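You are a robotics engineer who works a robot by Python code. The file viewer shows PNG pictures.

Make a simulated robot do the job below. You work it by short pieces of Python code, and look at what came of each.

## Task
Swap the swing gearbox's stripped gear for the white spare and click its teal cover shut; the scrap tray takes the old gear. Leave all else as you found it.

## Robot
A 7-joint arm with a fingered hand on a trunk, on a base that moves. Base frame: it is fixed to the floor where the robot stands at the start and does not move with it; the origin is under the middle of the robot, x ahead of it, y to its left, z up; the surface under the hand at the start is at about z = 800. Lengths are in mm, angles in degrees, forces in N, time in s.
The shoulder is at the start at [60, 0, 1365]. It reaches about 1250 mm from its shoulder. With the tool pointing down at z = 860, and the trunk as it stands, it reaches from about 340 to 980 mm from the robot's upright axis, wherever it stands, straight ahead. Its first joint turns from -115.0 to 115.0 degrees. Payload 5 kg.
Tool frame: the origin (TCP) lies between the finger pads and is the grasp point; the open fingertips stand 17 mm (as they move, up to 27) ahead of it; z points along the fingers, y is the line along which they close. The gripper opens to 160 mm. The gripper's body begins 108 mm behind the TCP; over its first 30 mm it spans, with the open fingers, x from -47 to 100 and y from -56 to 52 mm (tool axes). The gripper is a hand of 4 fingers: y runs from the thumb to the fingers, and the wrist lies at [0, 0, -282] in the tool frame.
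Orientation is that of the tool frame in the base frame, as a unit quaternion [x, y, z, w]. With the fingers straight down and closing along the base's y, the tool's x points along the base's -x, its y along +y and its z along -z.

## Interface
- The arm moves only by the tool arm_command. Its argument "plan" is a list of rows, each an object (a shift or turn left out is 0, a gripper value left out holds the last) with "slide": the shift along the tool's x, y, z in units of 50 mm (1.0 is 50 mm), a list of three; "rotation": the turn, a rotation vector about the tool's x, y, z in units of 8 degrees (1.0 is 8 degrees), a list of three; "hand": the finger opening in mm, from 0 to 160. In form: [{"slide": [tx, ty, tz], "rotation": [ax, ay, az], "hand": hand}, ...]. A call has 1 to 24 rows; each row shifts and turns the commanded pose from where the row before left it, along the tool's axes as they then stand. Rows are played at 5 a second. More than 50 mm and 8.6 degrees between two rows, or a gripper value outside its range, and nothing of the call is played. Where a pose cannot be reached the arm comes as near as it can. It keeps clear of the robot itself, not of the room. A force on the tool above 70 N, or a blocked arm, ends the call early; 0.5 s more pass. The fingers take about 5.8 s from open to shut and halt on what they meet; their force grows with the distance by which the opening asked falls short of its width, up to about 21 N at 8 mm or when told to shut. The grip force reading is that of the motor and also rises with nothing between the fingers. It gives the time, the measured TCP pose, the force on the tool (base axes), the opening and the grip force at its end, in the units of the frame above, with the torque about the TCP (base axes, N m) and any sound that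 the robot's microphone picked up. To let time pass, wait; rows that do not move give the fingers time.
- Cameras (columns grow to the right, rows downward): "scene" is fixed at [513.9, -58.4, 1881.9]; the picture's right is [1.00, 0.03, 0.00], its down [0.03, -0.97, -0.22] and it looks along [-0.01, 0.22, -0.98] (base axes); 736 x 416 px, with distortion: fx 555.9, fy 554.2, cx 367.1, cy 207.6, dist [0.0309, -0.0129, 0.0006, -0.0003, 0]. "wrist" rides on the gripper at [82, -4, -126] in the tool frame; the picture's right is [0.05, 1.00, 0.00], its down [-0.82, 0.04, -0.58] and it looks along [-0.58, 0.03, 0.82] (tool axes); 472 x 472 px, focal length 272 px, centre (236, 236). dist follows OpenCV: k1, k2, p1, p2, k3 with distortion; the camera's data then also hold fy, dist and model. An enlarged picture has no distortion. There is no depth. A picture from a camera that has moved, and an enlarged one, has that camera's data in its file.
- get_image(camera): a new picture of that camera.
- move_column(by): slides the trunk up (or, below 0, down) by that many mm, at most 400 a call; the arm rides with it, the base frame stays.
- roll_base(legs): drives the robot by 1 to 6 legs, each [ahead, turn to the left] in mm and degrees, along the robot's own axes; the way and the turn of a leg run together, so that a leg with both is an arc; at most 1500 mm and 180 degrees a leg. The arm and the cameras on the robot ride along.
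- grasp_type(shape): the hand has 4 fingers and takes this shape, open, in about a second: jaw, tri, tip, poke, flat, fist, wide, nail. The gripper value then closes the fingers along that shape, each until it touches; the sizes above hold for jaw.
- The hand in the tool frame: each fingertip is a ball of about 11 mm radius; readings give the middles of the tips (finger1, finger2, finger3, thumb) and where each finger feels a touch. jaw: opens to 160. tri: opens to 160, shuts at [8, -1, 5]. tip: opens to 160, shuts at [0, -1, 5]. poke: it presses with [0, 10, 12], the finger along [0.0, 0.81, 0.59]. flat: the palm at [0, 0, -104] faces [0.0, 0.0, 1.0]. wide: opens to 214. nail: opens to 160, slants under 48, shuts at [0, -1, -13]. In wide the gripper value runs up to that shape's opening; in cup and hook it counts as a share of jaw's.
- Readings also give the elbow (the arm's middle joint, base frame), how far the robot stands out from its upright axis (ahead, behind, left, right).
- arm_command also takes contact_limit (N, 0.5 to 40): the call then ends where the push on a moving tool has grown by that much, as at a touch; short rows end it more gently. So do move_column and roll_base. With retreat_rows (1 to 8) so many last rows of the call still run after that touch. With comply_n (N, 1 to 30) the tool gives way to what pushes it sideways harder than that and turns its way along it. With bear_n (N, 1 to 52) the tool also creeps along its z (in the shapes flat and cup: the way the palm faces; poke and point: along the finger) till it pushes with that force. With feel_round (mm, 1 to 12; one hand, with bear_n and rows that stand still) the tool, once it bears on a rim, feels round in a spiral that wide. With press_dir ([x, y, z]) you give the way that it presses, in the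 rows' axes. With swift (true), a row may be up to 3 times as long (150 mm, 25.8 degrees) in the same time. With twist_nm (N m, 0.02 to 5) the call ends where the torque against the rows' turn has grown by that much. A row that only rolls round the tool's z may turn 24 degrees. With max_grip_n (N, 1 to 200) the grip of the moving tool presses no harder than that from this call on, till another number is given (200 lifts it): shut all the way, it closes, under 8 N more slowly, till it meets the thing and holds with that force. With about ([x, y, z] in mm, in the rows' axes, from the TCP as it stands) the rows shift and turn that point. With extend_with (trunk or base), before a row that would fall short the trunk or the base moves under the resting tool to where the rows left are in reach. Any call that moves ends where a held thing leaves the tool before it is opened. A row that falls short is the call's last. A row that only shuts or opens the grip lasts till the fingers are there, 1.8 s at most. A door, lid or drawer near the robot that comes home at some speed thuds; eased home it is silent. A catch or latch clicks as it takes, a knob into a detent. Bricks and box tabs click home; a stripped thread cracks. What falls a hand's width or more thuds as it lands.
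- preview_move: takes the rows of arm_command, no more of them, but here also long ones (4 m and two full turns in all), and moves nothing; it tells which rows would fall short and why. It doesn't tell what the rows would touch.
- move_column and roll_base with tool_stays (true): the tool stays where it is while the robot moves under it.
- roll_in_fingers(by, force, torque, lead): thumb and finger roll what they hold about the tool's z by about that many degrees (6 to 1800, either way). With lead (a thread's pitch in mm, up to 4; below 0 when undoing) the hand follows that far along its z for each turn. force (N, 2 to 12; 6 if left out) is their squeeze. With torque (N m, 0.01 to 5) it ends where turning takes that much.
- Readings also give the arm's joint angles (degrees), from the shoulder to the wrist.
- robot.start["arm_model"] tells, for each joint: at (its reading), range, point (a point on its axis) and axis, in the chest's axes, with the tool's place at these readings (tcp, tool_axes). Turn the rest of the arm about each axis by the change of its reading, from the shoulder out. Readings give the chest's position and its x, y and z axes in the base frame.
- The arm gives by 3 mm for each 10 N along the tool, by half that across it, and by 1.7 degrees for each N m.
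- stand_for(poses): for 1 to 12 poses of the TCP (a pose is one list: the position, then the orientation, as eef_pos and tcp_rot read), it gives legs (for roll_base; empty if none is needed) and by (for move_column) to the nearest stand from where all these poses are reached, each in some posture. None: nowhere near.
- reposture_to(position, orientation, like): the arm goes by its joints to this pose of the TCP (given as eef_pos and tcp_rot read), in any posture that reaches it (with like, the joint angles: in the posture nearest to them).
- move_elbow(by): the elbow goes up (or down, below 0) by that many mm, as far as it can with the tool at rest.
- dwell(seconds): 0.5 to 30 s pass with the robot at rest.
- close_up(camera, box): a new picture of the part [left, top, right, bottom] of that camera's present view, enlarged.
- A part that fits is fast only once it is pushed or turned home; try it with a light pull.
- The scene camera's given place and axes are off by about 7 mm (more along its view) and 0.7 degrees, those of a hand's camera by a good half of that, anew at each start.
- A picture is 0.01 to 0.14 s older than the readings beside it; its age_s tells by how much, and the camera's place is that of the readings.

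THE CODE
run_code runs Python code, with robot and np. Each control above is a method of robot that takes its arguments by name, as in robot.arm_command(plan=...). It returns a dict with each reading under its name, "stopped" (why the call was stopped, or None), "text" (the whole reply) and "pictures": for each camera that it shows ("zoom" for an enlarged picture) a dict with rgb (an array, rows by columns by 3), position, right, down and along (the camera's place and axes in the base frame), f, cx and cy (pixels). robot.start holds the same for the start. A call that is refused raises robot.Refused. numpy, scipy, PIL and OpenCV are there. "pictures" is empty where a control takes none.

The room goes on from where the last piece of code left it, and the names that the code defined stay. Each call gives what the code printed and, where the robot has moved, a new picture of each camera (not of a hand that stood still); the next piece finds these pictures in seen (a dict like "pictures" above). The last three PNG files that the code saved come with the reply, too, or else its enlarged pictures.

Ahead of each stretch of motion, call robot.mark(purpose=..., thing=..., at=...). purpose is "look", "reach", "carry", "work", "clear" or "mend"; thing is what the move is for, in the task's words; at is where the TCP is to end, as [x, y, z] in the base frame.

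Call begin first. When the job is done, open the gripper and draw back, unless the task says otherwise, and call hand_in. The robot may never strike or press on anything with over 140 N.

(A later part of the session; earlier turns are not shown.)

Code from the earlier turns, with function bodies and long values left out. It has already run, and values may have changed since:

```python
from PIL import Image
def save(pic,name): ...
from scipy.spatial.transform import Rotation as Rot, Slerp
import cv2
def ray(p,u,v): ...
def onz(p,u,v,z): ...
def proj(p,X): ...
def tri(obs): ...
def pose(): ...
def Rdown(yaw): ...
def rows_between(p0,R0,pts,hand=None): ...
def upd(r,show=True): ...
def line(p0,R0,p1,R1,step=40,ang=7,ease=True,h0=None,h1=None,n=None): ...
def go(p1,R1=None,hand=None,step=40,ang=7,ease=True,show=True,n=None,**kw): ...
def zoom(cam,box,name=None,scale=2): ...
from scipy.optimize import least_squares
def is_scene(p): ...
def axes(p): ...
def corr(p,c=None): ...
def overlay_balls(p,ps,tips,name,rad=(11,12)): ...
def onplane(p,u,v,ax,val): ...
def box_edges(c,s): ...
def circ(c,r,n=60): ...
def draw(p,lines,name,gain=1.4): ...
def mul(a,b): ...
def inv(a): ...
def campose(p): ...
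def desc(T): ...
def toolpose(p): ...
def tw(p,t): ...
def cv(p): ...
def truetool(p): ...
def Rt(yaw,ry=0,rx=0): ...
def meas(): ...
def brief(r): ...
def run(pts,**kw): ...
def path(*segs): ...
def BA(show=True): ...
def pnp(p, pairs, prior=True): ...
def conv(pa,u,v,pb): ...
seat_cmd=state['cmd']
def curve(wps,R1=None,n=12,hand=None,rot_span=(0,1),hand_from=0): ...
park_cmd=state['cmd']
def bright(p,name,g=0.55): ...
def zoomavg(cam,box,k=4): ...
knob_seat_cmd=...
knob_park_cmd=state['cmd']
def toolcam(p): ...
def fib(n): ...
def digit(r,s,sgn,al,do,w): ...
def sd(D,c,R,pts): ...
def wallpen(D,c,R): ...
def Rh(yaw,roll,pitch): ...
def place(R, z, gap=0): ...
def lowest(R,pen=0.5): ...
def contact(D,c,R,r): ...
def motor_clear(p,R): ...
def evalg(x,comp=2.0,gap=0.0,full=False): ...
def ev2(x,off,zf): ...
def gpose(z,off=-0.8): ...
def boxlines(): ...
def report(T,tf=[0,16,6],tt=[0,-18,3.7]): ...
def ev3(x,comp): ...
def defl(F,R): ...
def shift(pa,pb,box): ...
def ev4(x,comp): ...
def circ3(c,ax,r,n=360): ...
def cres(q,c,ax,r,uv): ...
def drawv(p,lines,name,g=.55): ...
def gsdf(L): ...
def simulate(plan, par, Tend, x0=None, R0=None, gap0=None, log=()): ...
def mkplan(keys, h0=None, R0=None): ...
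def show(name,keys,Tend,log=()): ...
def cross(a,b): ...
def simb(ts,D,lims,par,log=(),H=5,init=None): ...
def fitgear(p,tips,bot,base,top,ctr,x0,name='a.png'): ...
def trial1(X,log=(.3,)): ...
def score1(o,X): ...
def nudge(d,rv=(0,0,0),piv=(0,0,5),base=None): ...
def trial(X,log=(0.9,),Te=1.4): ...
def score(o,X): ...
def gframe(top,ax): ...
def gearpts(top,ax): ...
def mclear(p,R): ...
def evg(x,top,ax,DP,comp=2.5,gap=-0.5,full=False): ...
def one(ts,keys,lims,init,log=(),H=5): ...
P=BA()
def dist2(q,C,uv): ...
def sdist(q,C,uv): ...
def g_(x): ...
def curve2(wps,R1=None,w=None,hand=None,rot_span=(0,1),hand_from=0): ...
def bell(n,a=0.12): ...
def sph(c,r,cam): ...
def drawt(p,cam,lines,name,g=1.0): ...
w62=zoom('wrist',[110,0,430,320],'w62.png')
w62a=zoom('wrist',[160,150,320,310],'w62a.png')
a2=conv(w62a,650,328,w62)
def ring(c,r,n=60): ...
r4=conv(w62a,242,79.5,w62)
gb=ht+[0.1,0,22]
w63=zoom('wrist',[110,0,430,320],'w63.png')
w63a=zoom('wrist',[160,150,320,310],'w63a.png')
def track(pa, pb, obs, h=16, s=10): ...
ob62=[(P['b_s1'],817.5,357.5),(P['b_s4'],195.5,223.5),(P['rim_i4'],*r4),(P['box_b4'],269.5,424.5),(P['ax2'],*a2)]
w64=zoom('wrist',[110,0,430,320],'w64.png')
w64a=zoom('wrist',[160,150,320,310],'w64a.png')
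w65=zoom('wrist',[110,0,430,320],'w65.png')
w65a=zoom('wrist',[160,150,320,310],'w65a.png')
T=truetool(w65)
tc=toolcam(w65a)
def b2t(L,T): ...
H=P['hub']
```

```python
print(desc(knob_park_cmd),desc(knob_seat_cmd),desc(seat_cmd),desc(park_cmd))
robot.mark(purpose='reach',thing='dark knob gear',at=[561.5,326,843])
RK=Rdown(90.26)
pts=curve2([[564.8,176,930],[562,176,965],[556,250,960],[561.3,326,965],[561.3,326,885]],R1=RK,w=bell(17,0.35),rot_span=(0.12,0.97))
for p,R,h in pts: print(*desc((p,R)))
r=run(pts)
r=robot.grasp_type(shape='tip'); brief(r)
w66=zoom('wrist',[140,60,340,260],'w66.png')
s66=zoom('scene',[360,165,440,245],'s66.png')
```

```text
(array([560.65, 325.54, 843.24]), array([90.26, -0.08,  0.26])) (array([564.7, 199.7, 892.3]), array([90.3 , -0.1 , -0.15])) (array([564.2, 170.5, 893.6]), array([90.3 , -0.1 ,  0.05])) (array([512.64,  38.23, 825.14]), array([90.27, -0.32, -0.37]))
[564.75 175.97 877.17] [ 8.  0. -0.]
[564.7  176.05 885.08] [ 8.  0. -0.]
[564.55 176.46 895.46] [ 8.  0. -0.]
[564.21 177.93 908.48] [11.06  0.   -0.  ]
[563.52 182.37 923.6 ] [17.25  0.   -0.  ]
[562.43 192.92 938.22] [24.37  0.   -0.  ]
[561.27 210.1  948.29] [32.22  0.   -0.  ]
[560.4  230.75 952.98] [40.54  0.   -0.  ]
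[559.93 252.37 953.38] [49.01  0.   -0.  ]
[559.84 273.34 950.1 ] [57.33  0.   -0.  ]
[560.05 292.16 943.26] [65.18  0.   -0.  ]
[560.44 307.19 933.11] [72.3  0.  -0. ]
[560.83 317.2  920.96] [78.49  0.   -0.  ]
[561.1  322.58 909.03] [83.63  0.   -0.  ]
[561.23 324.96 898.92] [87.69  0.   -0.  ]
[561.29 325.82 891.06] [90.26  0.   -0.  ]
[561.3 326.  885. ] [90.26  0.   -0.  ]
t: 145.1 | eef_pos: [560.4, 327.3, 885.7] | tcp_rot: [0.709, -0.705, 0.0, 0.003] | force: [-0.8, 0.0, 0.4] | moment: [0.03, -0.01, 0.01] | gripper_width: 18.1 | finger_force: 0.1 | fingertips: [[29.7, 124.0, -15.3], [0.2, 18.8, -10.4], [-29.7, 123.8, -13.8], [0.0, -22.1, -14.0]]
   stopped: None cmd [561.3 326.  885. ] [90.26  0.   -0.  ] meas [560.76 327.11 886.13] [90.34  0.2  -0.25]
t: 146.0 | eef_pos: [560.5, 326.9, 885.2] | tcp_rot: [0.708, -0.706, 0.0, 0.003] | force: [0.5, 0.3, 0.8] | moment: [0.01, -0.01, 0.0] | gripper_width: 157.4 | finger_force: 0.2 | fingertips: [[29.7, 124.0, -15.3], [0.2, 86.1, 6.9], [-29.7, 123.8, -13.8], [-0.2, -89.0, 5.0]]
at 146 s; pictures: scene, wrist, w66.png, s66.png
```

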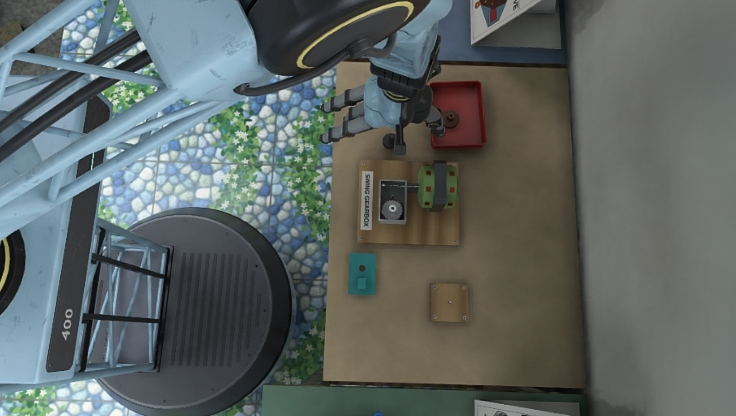

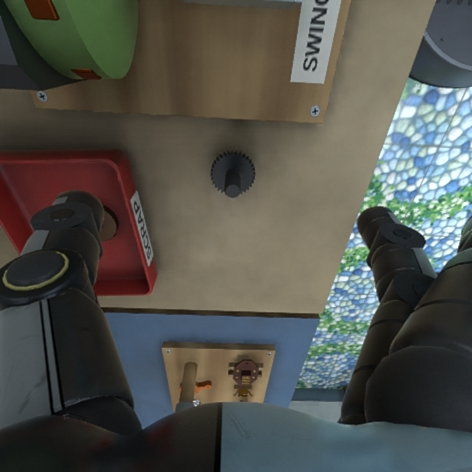

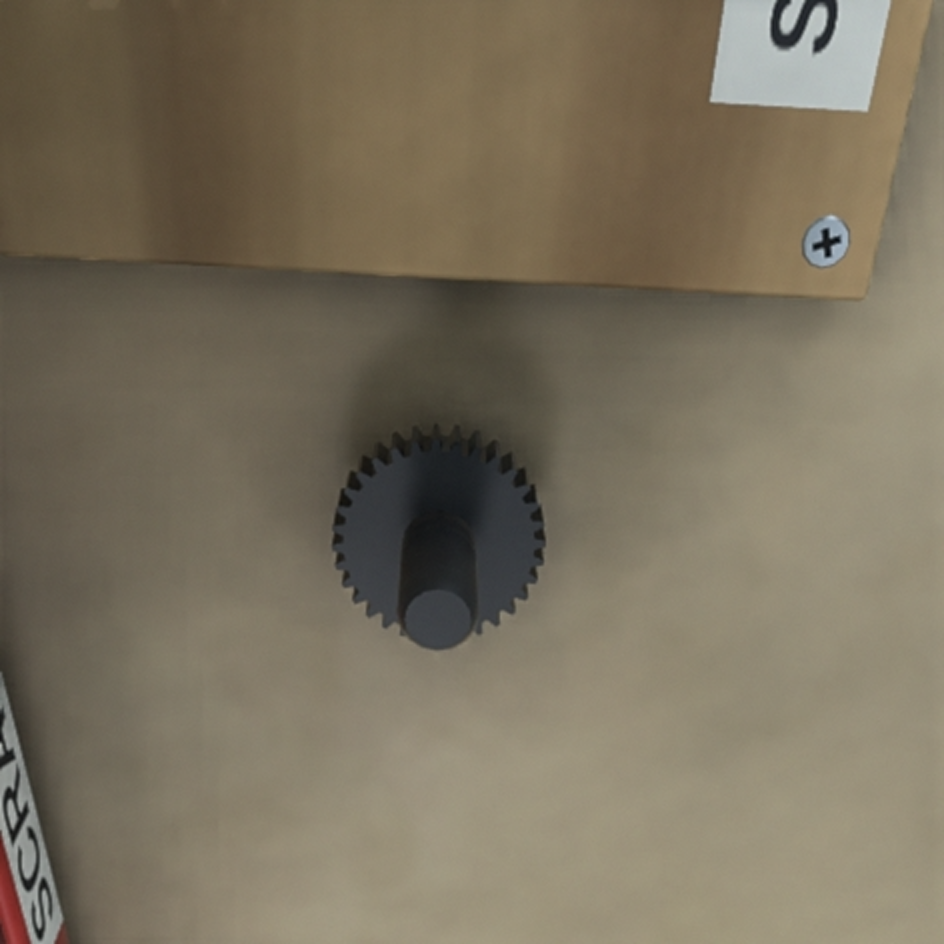

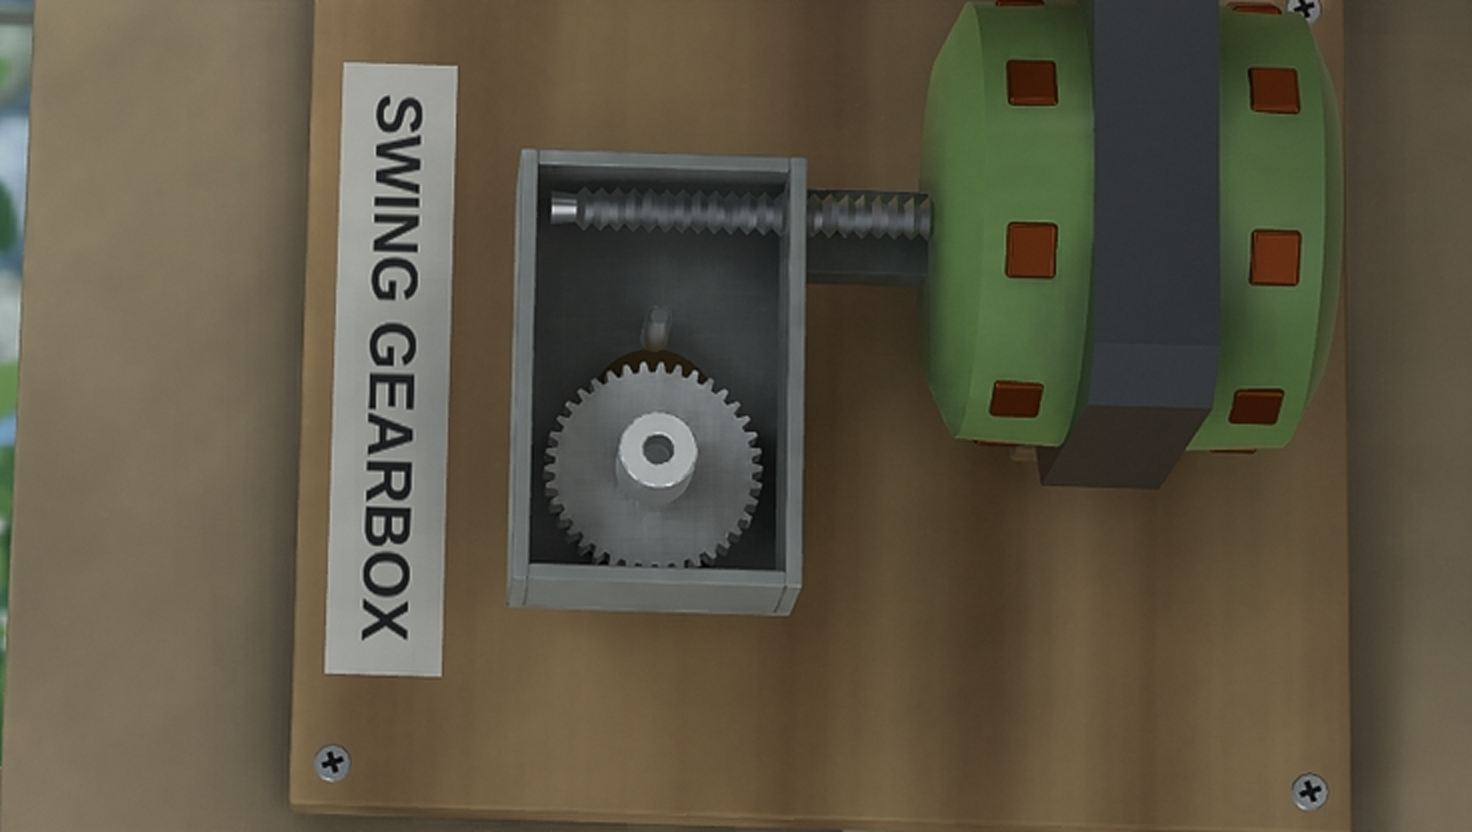

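```python
c=cv(w66); print(proj(c,P['b_s1']))
c=pnp(w66,[(P['b_s1'],826,242)]); T=truetool(w66); print(desc(T))
K=onz(c,438,619,844.5); print('knob top',K, 'disc',onz(c,439,543,816))
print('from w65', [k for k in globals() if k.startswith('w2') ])
im=np.hstack([cv2.resize(np.clip(globals()[k]['rgb']*1.8,0,255).astype(np.uint8),(600,600)) for k in ['w20a','w21a','w26a']])
Image.fromarray(im).save('d.png')
```

```text
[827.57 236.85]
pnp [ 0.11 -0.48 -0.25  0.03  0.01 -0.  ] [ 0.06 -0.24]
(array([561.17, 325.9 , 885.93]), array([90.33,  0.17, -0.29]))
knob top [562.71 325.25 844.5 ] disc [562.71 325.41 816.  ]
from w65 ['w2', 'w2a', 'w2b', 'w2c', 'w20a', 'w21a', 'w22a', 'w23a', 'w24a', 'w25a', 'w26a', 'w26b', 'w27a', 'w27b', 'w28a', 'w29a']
at 146 s; pictures: d.png
```

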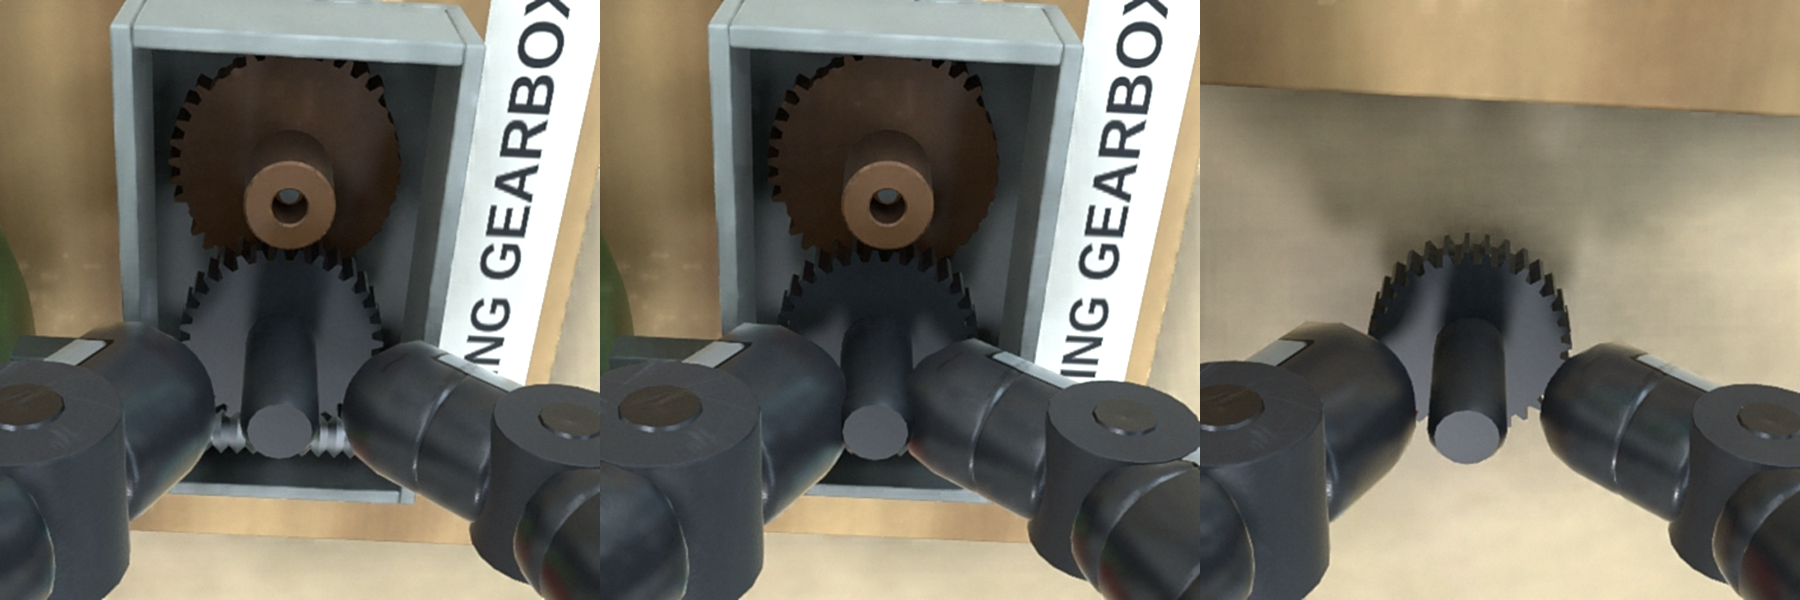

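```python
r=run(path(dict(p=[561.3,325.5,842.4],n=23,hand=20,ease=True)))
w67a=zoom('wrist',[160,110,320,270],'w67a.png')
tc=toolcam(w67a)
k=np.array([0.1,-1.5,-1.5])
drawt(w67a,tc,[ring(k,5),ring(k+[0,0,28.5],17.5)],'d.png',1.8)
```

```text
t: 150.9 | eef_pos: [560.8, 327.0, 843.6] | tcp_rot: [0.708, -0.706, 0.0, 0.004] | force: [-0.9, 0.3, -0.3] | moment: [-0.03, -0.01, 0.01] | gripper_width: 20.4 | finger_force: 0.2 | fingertips: [[30.1, 125.5, -14.6], [0.0, 20.9, 5.2], [-29.5, 124.7, -15.4], [-0.5, -23.1, 3.5]]
   stopped: None cmd [561.3 325.5 842.4] [90.26  0.   -0.  ] meas [561.07 326.92 843.08] [90.23  0.31 -0.33]
at 151 s; pictures: scene, wrist, w67a.png, d.png
```

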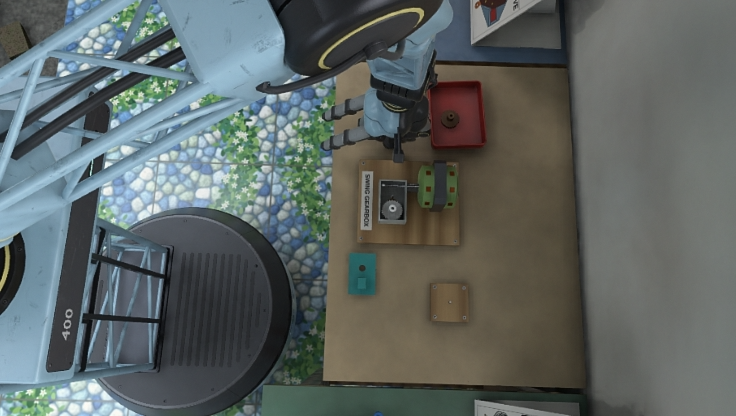

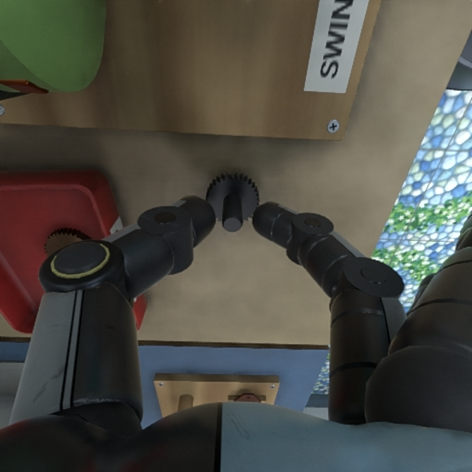

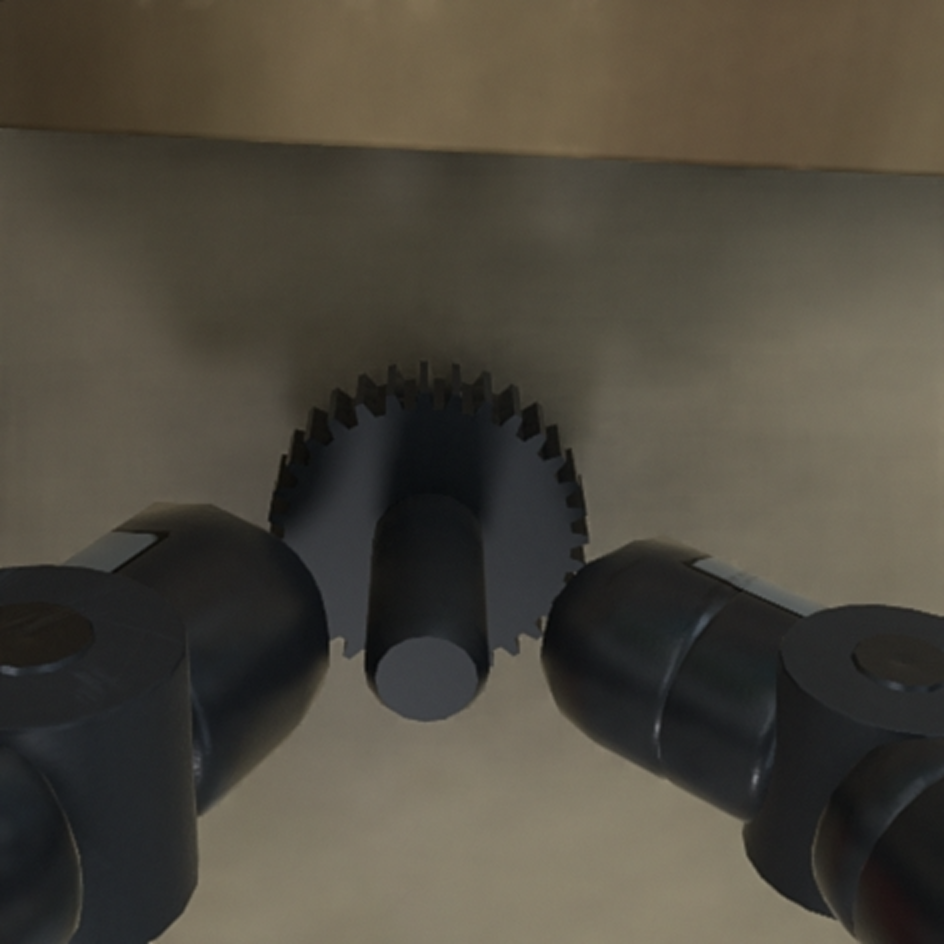

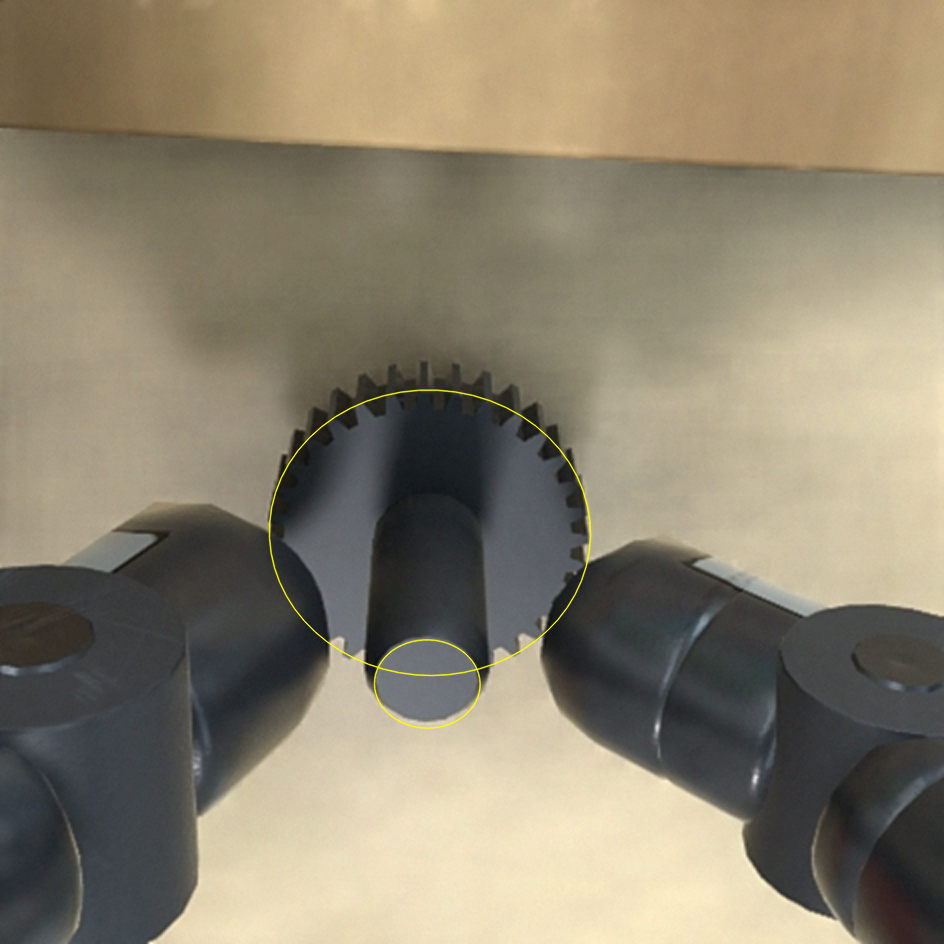

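```python
r=run(path(dict(d=[0.2,-0.45,0],n=1,hand=0),dict(n=3,hand=0)),max_grip_n=10)
w68a=zoom('wrist',[160,110,320,270],'w68a.png')
print(shift(w67a,w68a,(320,350,540,440)),shift(w67a,w68a,(385,625,470,730)))
drawt(w68a,tc,[ring(k,5),ring(k+[0,0,28.5],17.5)],'d.png',1.8)
```

```text
t: 153.0 | eef_pos: [561.8, 326.2, 843.1] | tcp_rot: [0.708, -0.706, 0.0, 0.003] | force: [-0.5, 0.4, -0.3] | mean force: [0.22, 0.11, -0.17] | moment: [0.01, -0.03, 0.0] | gripper_width: 7.8 | finger_force: 10.7 | fingertips: [[30.7, 96.9, 4.0], [-0.3, 14.3, 6.6], [-30.0, 99.9, 2.3], [0.1, -16.2, 3.2]] | touch: [-, [0.9, 6.2, 6.4], -, [1.0, -6.1, 4.2]]
   stopped: None cmd [561.5  325.05 842.4 ] [90.26  0.   -0.  ] meas [561.61 326.23 843.28] [90.17  0.17 -0.24]
(-2.6, 8.5, 0.86) (19.9, 7.1, 0.97)
at 153 s; pictures: scene, wrist, w68a.png, d.png
```

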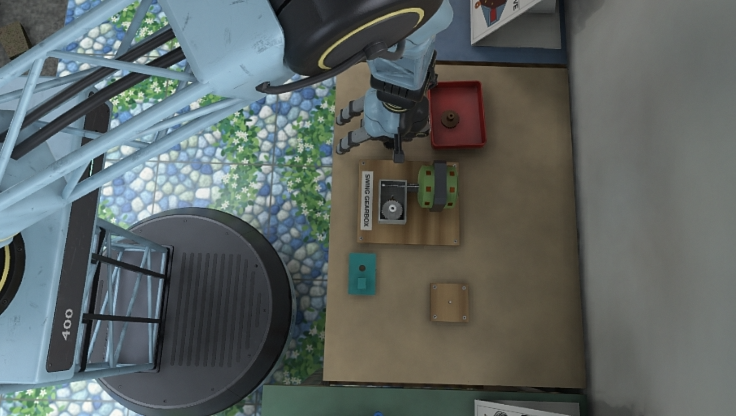

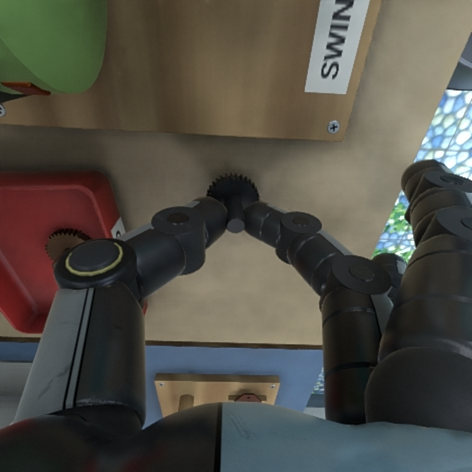

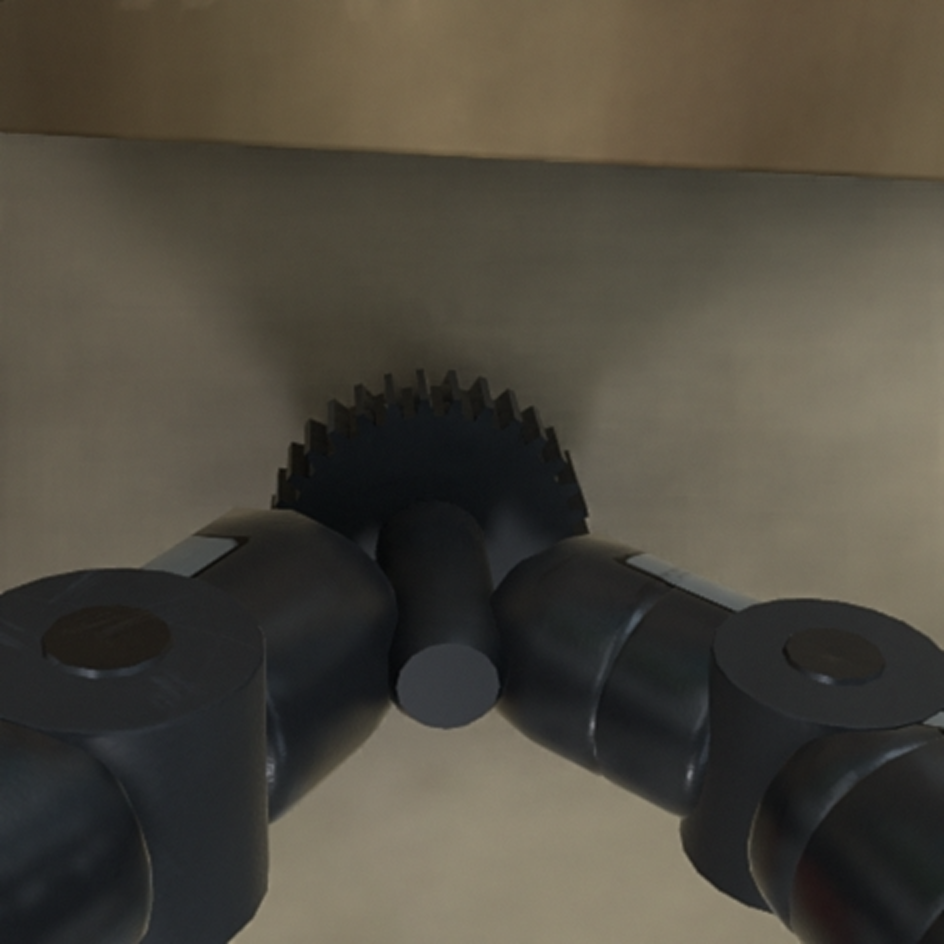

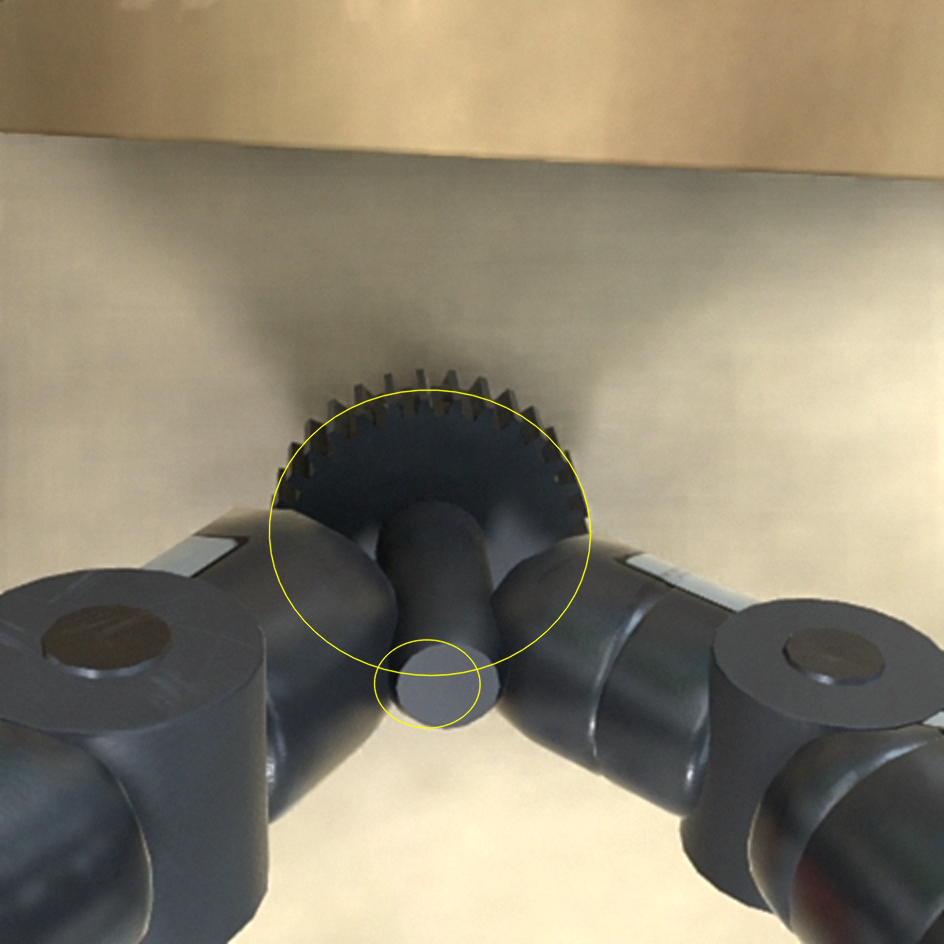

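```python
robot.mark(purpose='carry',thing='dark knob gear',at=[565.5,199,892])
r=run(path(dict(d=[0,0,2],n=1),dict(d=[0,0,14],n=3)))
w69a=zoom('wrist',[160,110,320,270],'w69a.png')
print(shift(w68a,w69a,(320,350,540,440)),shift(w68a,w69a,(405,635,490,735)))
w69b=zoomavg('wrist',[195,162,275,242])
bright(w69b,'w69b.png',3)
im=np.hstack([cv2.resize(np.clip(globals()[k]['rgb']*1.8,0,255).astype(np.uint8),(500,500)) for k in ['w22a','w23a','w24a','w25a']])
Image.fromarray(im).save('d.png')
```

```text
t: 154.2 | eef_pos: [560.9, 325.0, 861.0] | tcp_rot: [0.708, -0.706, 0.0, 0.003] | force: [0.2, 0.1, -0.6] | moment: [0.01, 0.0, 0.02] | gripper_width: 7.8 | finger_force: 10.1 | fingertips: [[30.1, 94.3, 5.8], [-0.3, 14.3, 6.6], [-29.7, 96.9, 4.0], [0.1, -16.2, 3.2]] | touch: [-, [1.2, 6.1, 5.7], -, [1.0, -6.3, 3.6]]
   stopped: None cmd [561.5  325.05 858.4 ] [90.26  0.   -0.  ] meas [560.75 324.65 860.94] [90.21  0.22 -0.27]
(0.4, 0.6, 0.96) (-0.2, -0.1, 0.99)
at 154 s; pictures: scene, wrist, w69a.png, w69b.png, d.png
```

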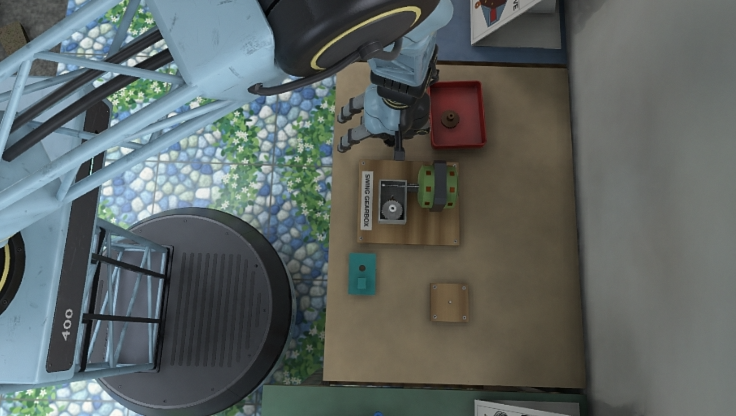

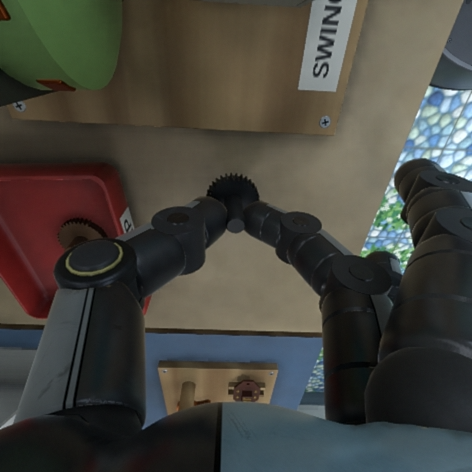

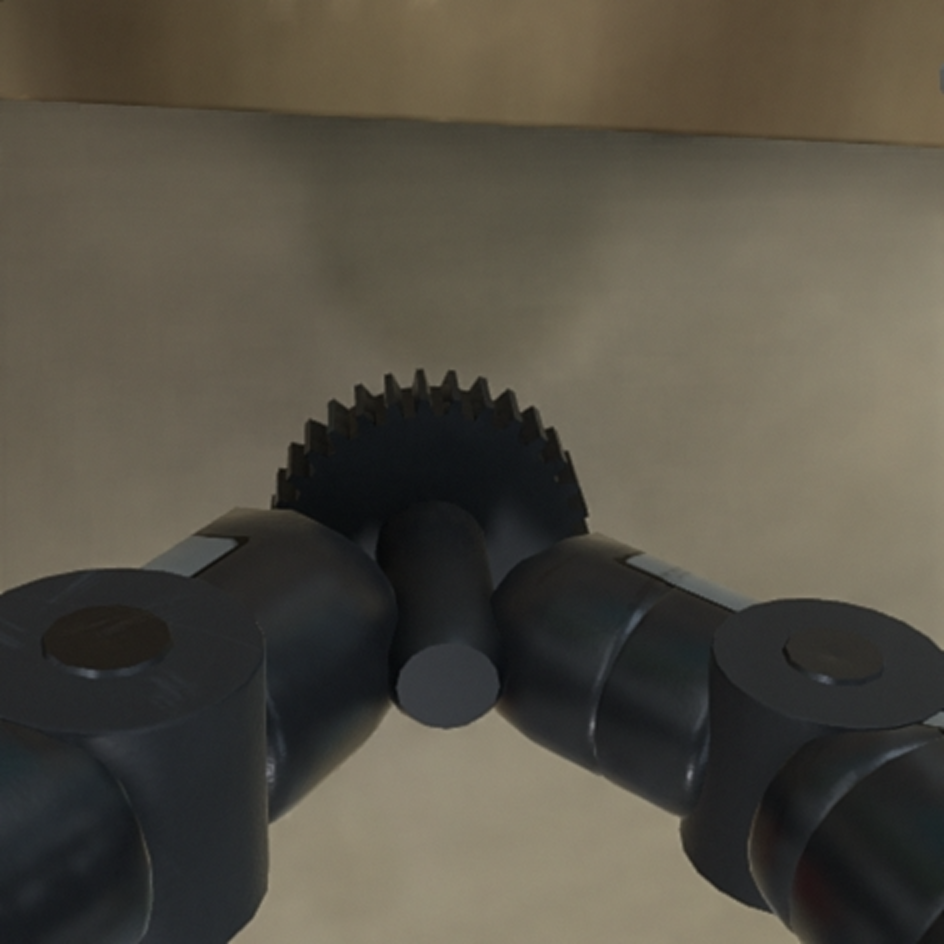

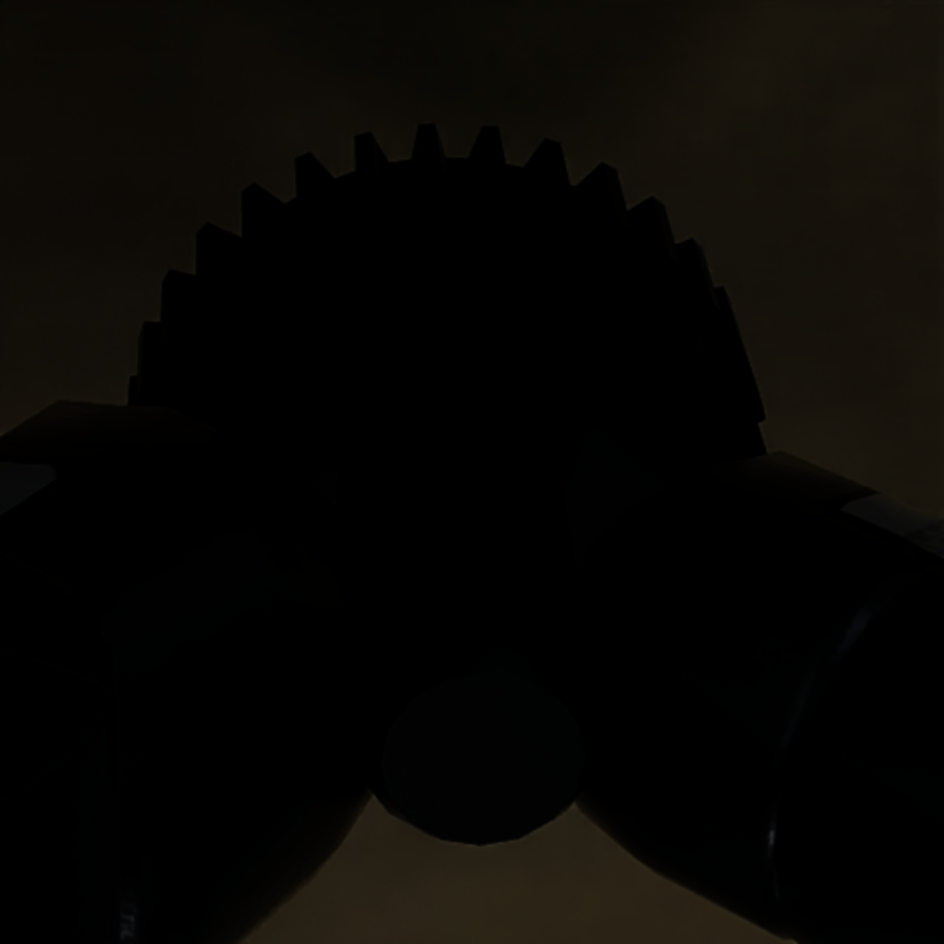

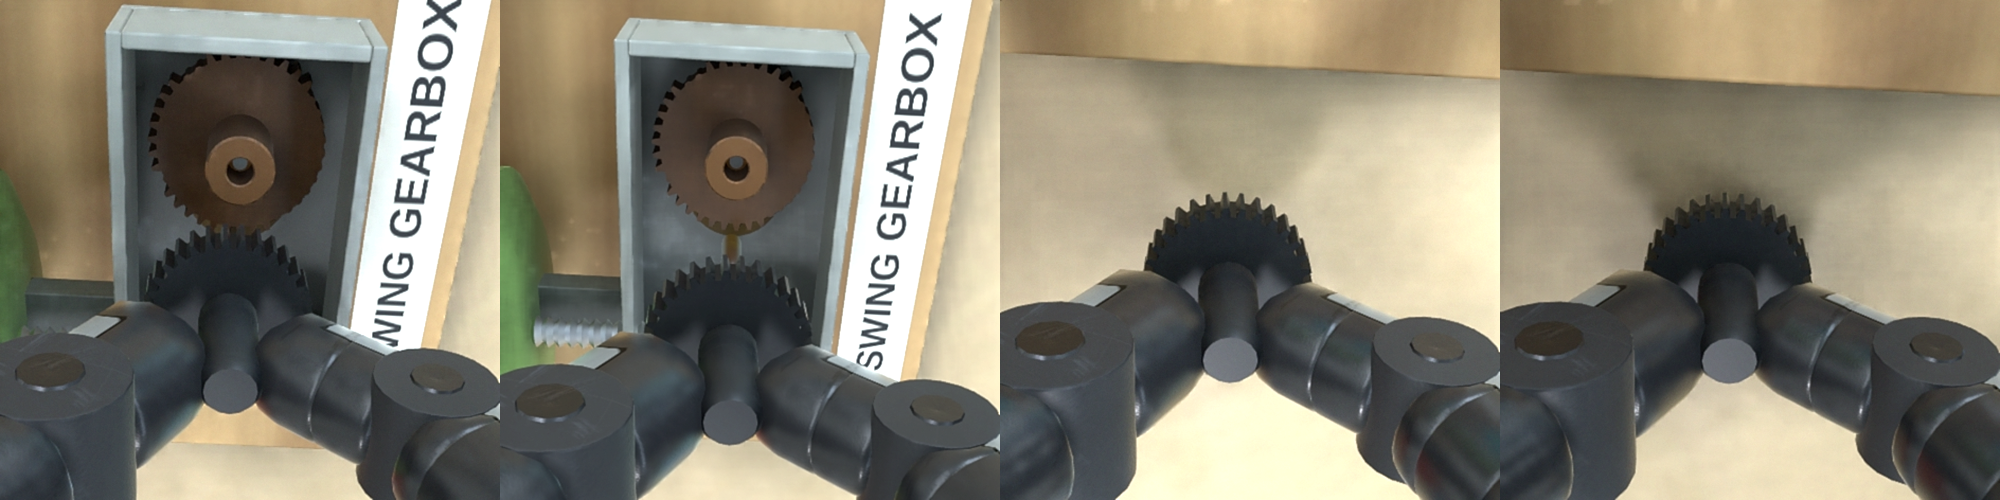

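```python
def support(p,angs,box=(255,345,610,500)):
    l,t,r_,b=box; g=cv2.cvtColor(p['rgb'],cv2.COLOR_RGB2GRAY).astype(np.float32)[t:b,l:r_]
    g=cv2.resize(cv2.GaussianBlur(g,(0,0),0.8),None,fx=4,fy=4,interpolation=cv2.INTER_CUBIC)
    bg=cv2.dilate(g,np.ones((41,41),np.uint8)); m=(g<(bg+28)/2)&(g<bg*0.85)
    ys,xs=np.nonzero(m); Q=np.c_[(xs-1.5)/4+l,(ys-1.5)/4+t]
    return np.array([(Q@[np.sin(a),-np.cos(a)]).max() for a in angs]),m
angs=np.radians(np.arange(-58,59,4))
def discsup(top,ax,L,Rr):
    a=np.cross(ax,[0,1,0]);a/=np.linalg.norm(a);b=np.cross(ax,a)
    Q=np.array([proj(tc,top+ax*L+Rr*(np.cos(t)*a+np.sin(t)*b)) for t in np.linspace(0,2*np.pi,180)])
    return np.array([(Q@[np.sin(x),-np.cos(x)]).max() for x in angs])
s67,m67=support(w67a,angs); s69,m69=support(w69a,angs)
Image.fromarray((np.vstack([m67,m69])*255).astype(np.uint8)).save('m.png')
ax0=Rt(90.23,0.25,-0.3).inv().apply([0,0,-1]); top0=onplane(tc,427.5,679,2,-1.3); print(ax0,top0)
s=least_squares(lambda x:discsup(top0+[0,x[2],0],ax0,x[0],x[1])-s67,[35,17.5,0]); print(s.x,np.abs(s.fun).max()); Ld,Rd,bias=s.x
top1=onplane(tc,427.5+19.7,679+7.0,2,-1.6); print(top1)
def axv(x): v=np.array([x[0],x[1],1.]); return v/np.linalg.norm(v)
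s=least_squares(lambda x:discsup(top1+[0,bias,0],axv(x),Ld,Rd)-s69,[0,0]); ax1=axv(s.x); print(np.degrees(s.x),np.abs(s.fun).max(),'foot',top1+44.5*ax1)
```

```text
[-0.01 -0.    1.  ] [ 0.58 -1.46 -1.3 ]
[35.55 17.31 -0.18] 0.4131472953689297
[ 0.07  0.43 -1.6 ]
[-0.72 -3.54] 0.559706825242813 foot [-0.49 -2.31 42.81]
at 154 s; pictures: m.png
```

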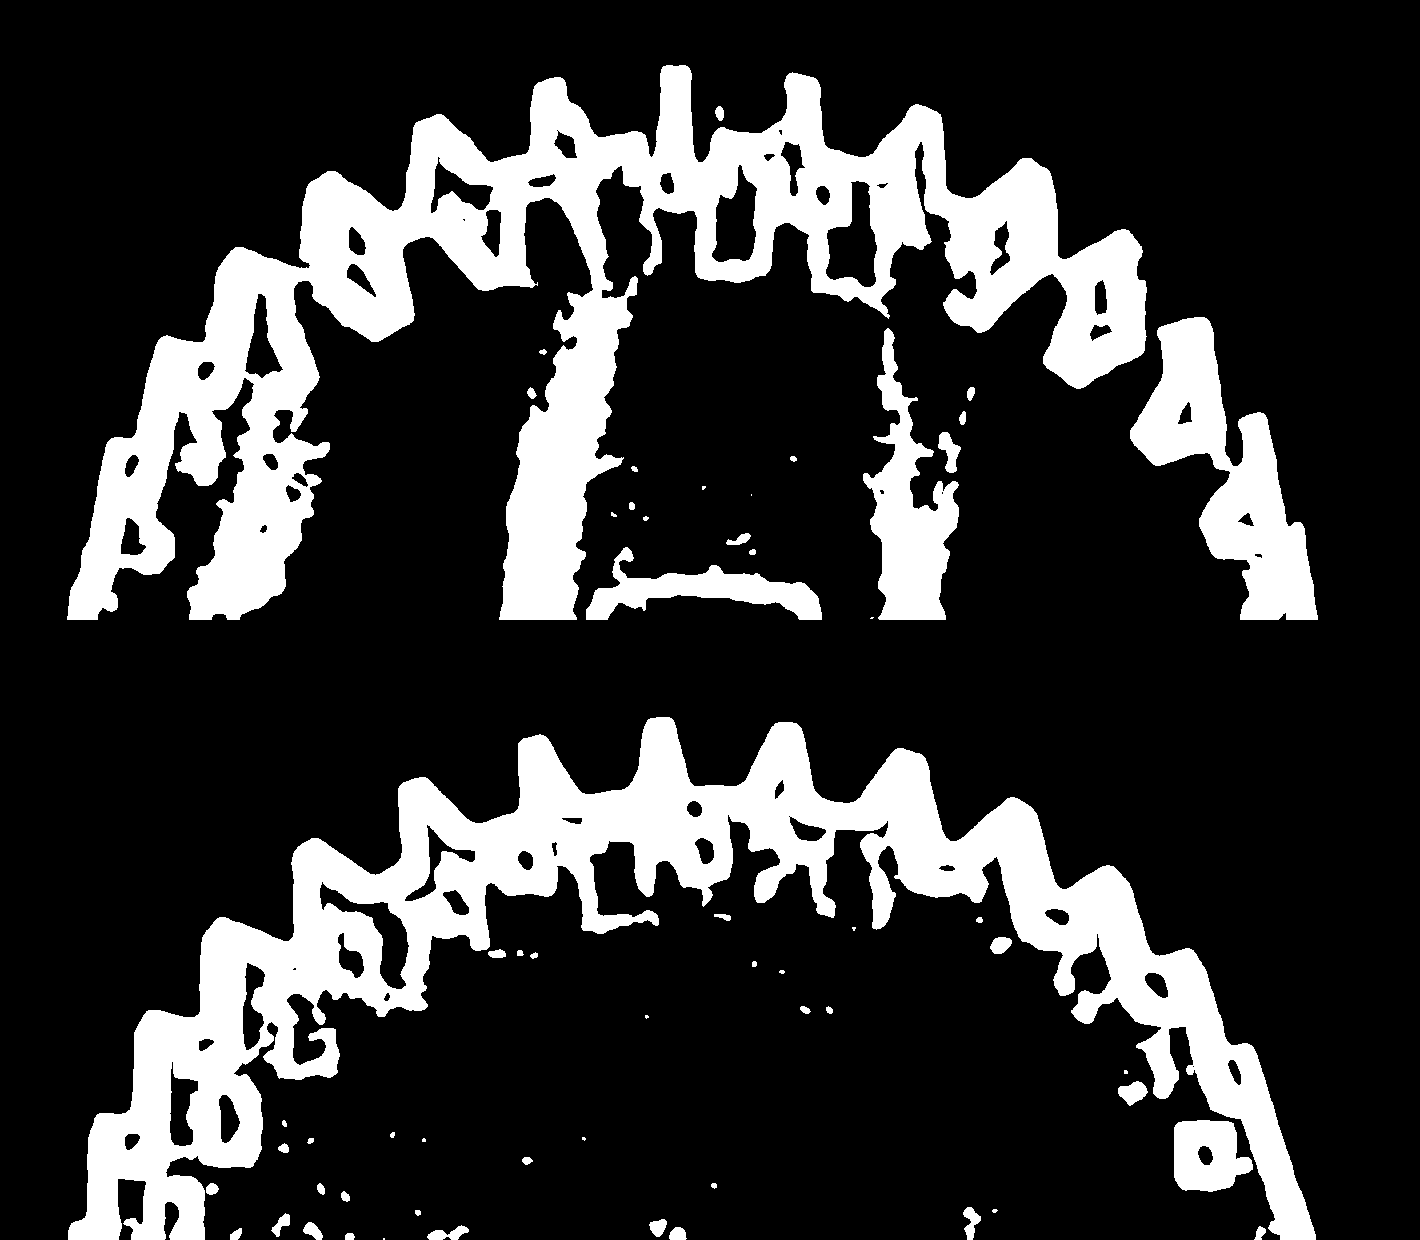

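```python
def plumb(R,ax):
    v=R.apply(ax); c=np.cross(v,[0,0,-1.]); return Rot.from_rotvec(c/np.linalg.norm(c)*np.arcsin(np.linalg.norm(c)))*R
RP=plumb(Rdown(90.26),ax1); foot=top1+44.5*ax1
tg=np.array([565.45,198.9,869.5])-RP.apply(foot); print(desc((tg,RP)))
pts=curve2([[561.5,325,915],[561.5,328,958],[tg[0],235,958],[tg[0],tg[1]-3,962],[tg[0],tg[1],935],tg],R1=RP,w=np.r_[bell(15,0.15),0.08],rot_span=(0.1,0.9))
for p,R,h in pts: print(p)
r=run(pts)
w70=zoom('wrist',[60,0,380,320],'w70.png')
w70a=zoom('wrist',[160,110,320,270],'w70a.png')
print(shift(w69a,w70a,(320,350,540,440)),shift(w69a,w70a,(405,635,490,720)))
c=cv(w70)
for k in ['b_s1','b_s3','b_s4','rim_i4','box_b4','rim_i3','box_b3','hub']: print(k,P[k],proj(c,P[k]))
```

```text
(array([565.78, 198.96, 912.38]), array([90.28,  3.53, -0.74]))
[561.5  325.05 862.07]
[561.5  325.03 868.49]
[561.52 324.79 878.54]
[561.59 323.48 892.39]
[561.8  318.93 909.27]
[562.28 307.96 926.35]
[562.99 290.16 939.6 ]
[563.79 268.73 947.66]
[564.53 246.74 951.09]
[565.15 226.38 950.21]
[565.57 209.99 944.39]
[565.75 201.24 933.85]
[565.78 199.16 924.06]
[565.78 198.94 917.64]
[565.78 198.95 913.97]
[565.78 198.96 912.38]
t: 157.7 | eef_pos: [566.2, 200.3, 912.7] | tcp_rot: [0.71, -0.704, -0.016, 0.025] | force: [0.3, -0.5, -1.0] | moment: [-0.03, -0.02, 0.02] | gripper_width: 7.8 | finger_force: 9.6 | fingertips: [[30.1, 94.3, 5.8], [-0.3, 14.3, 6.6], [-29.7, 96.9, 4.0], [0.1, -16.2, 3.2]] | touch: [-, [0.7, 5.9, 6.5], -, [0.9, -6.0, 4.7]]
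   stopped: None cmd [565.78 198.96 912.38] [90.28  3.53 -0.74] meas [566.39 200.22 913.21] [90.53  3.31 -0.72]
(25.4, 18.6, 0.79) (0.4, -0.4, 0.96)
b_s1 [508.31 277.6  811.74] [651.24 695.06]
b_s3 [692.45 124.05 811.77] [-39.86 131.49]
b_s4 [508.5  123.62 811.78] [745.51 182.68]
rim_i4 [542.63 150.77 871.97] [637.29 346.09]
box_b4 [539.73 148.09 845.36] [630.54 308.79]
rim_i3 [588.31 150.89 871.94] [408.22 335.17]
box_b3 [591.27 148.14 845.24] [401.07 296.51]
hub [565.39 172.9  870.36] [517.67 448.74]
at 158 s; pictures: scene, wrist, w70.png, w70a.png
```

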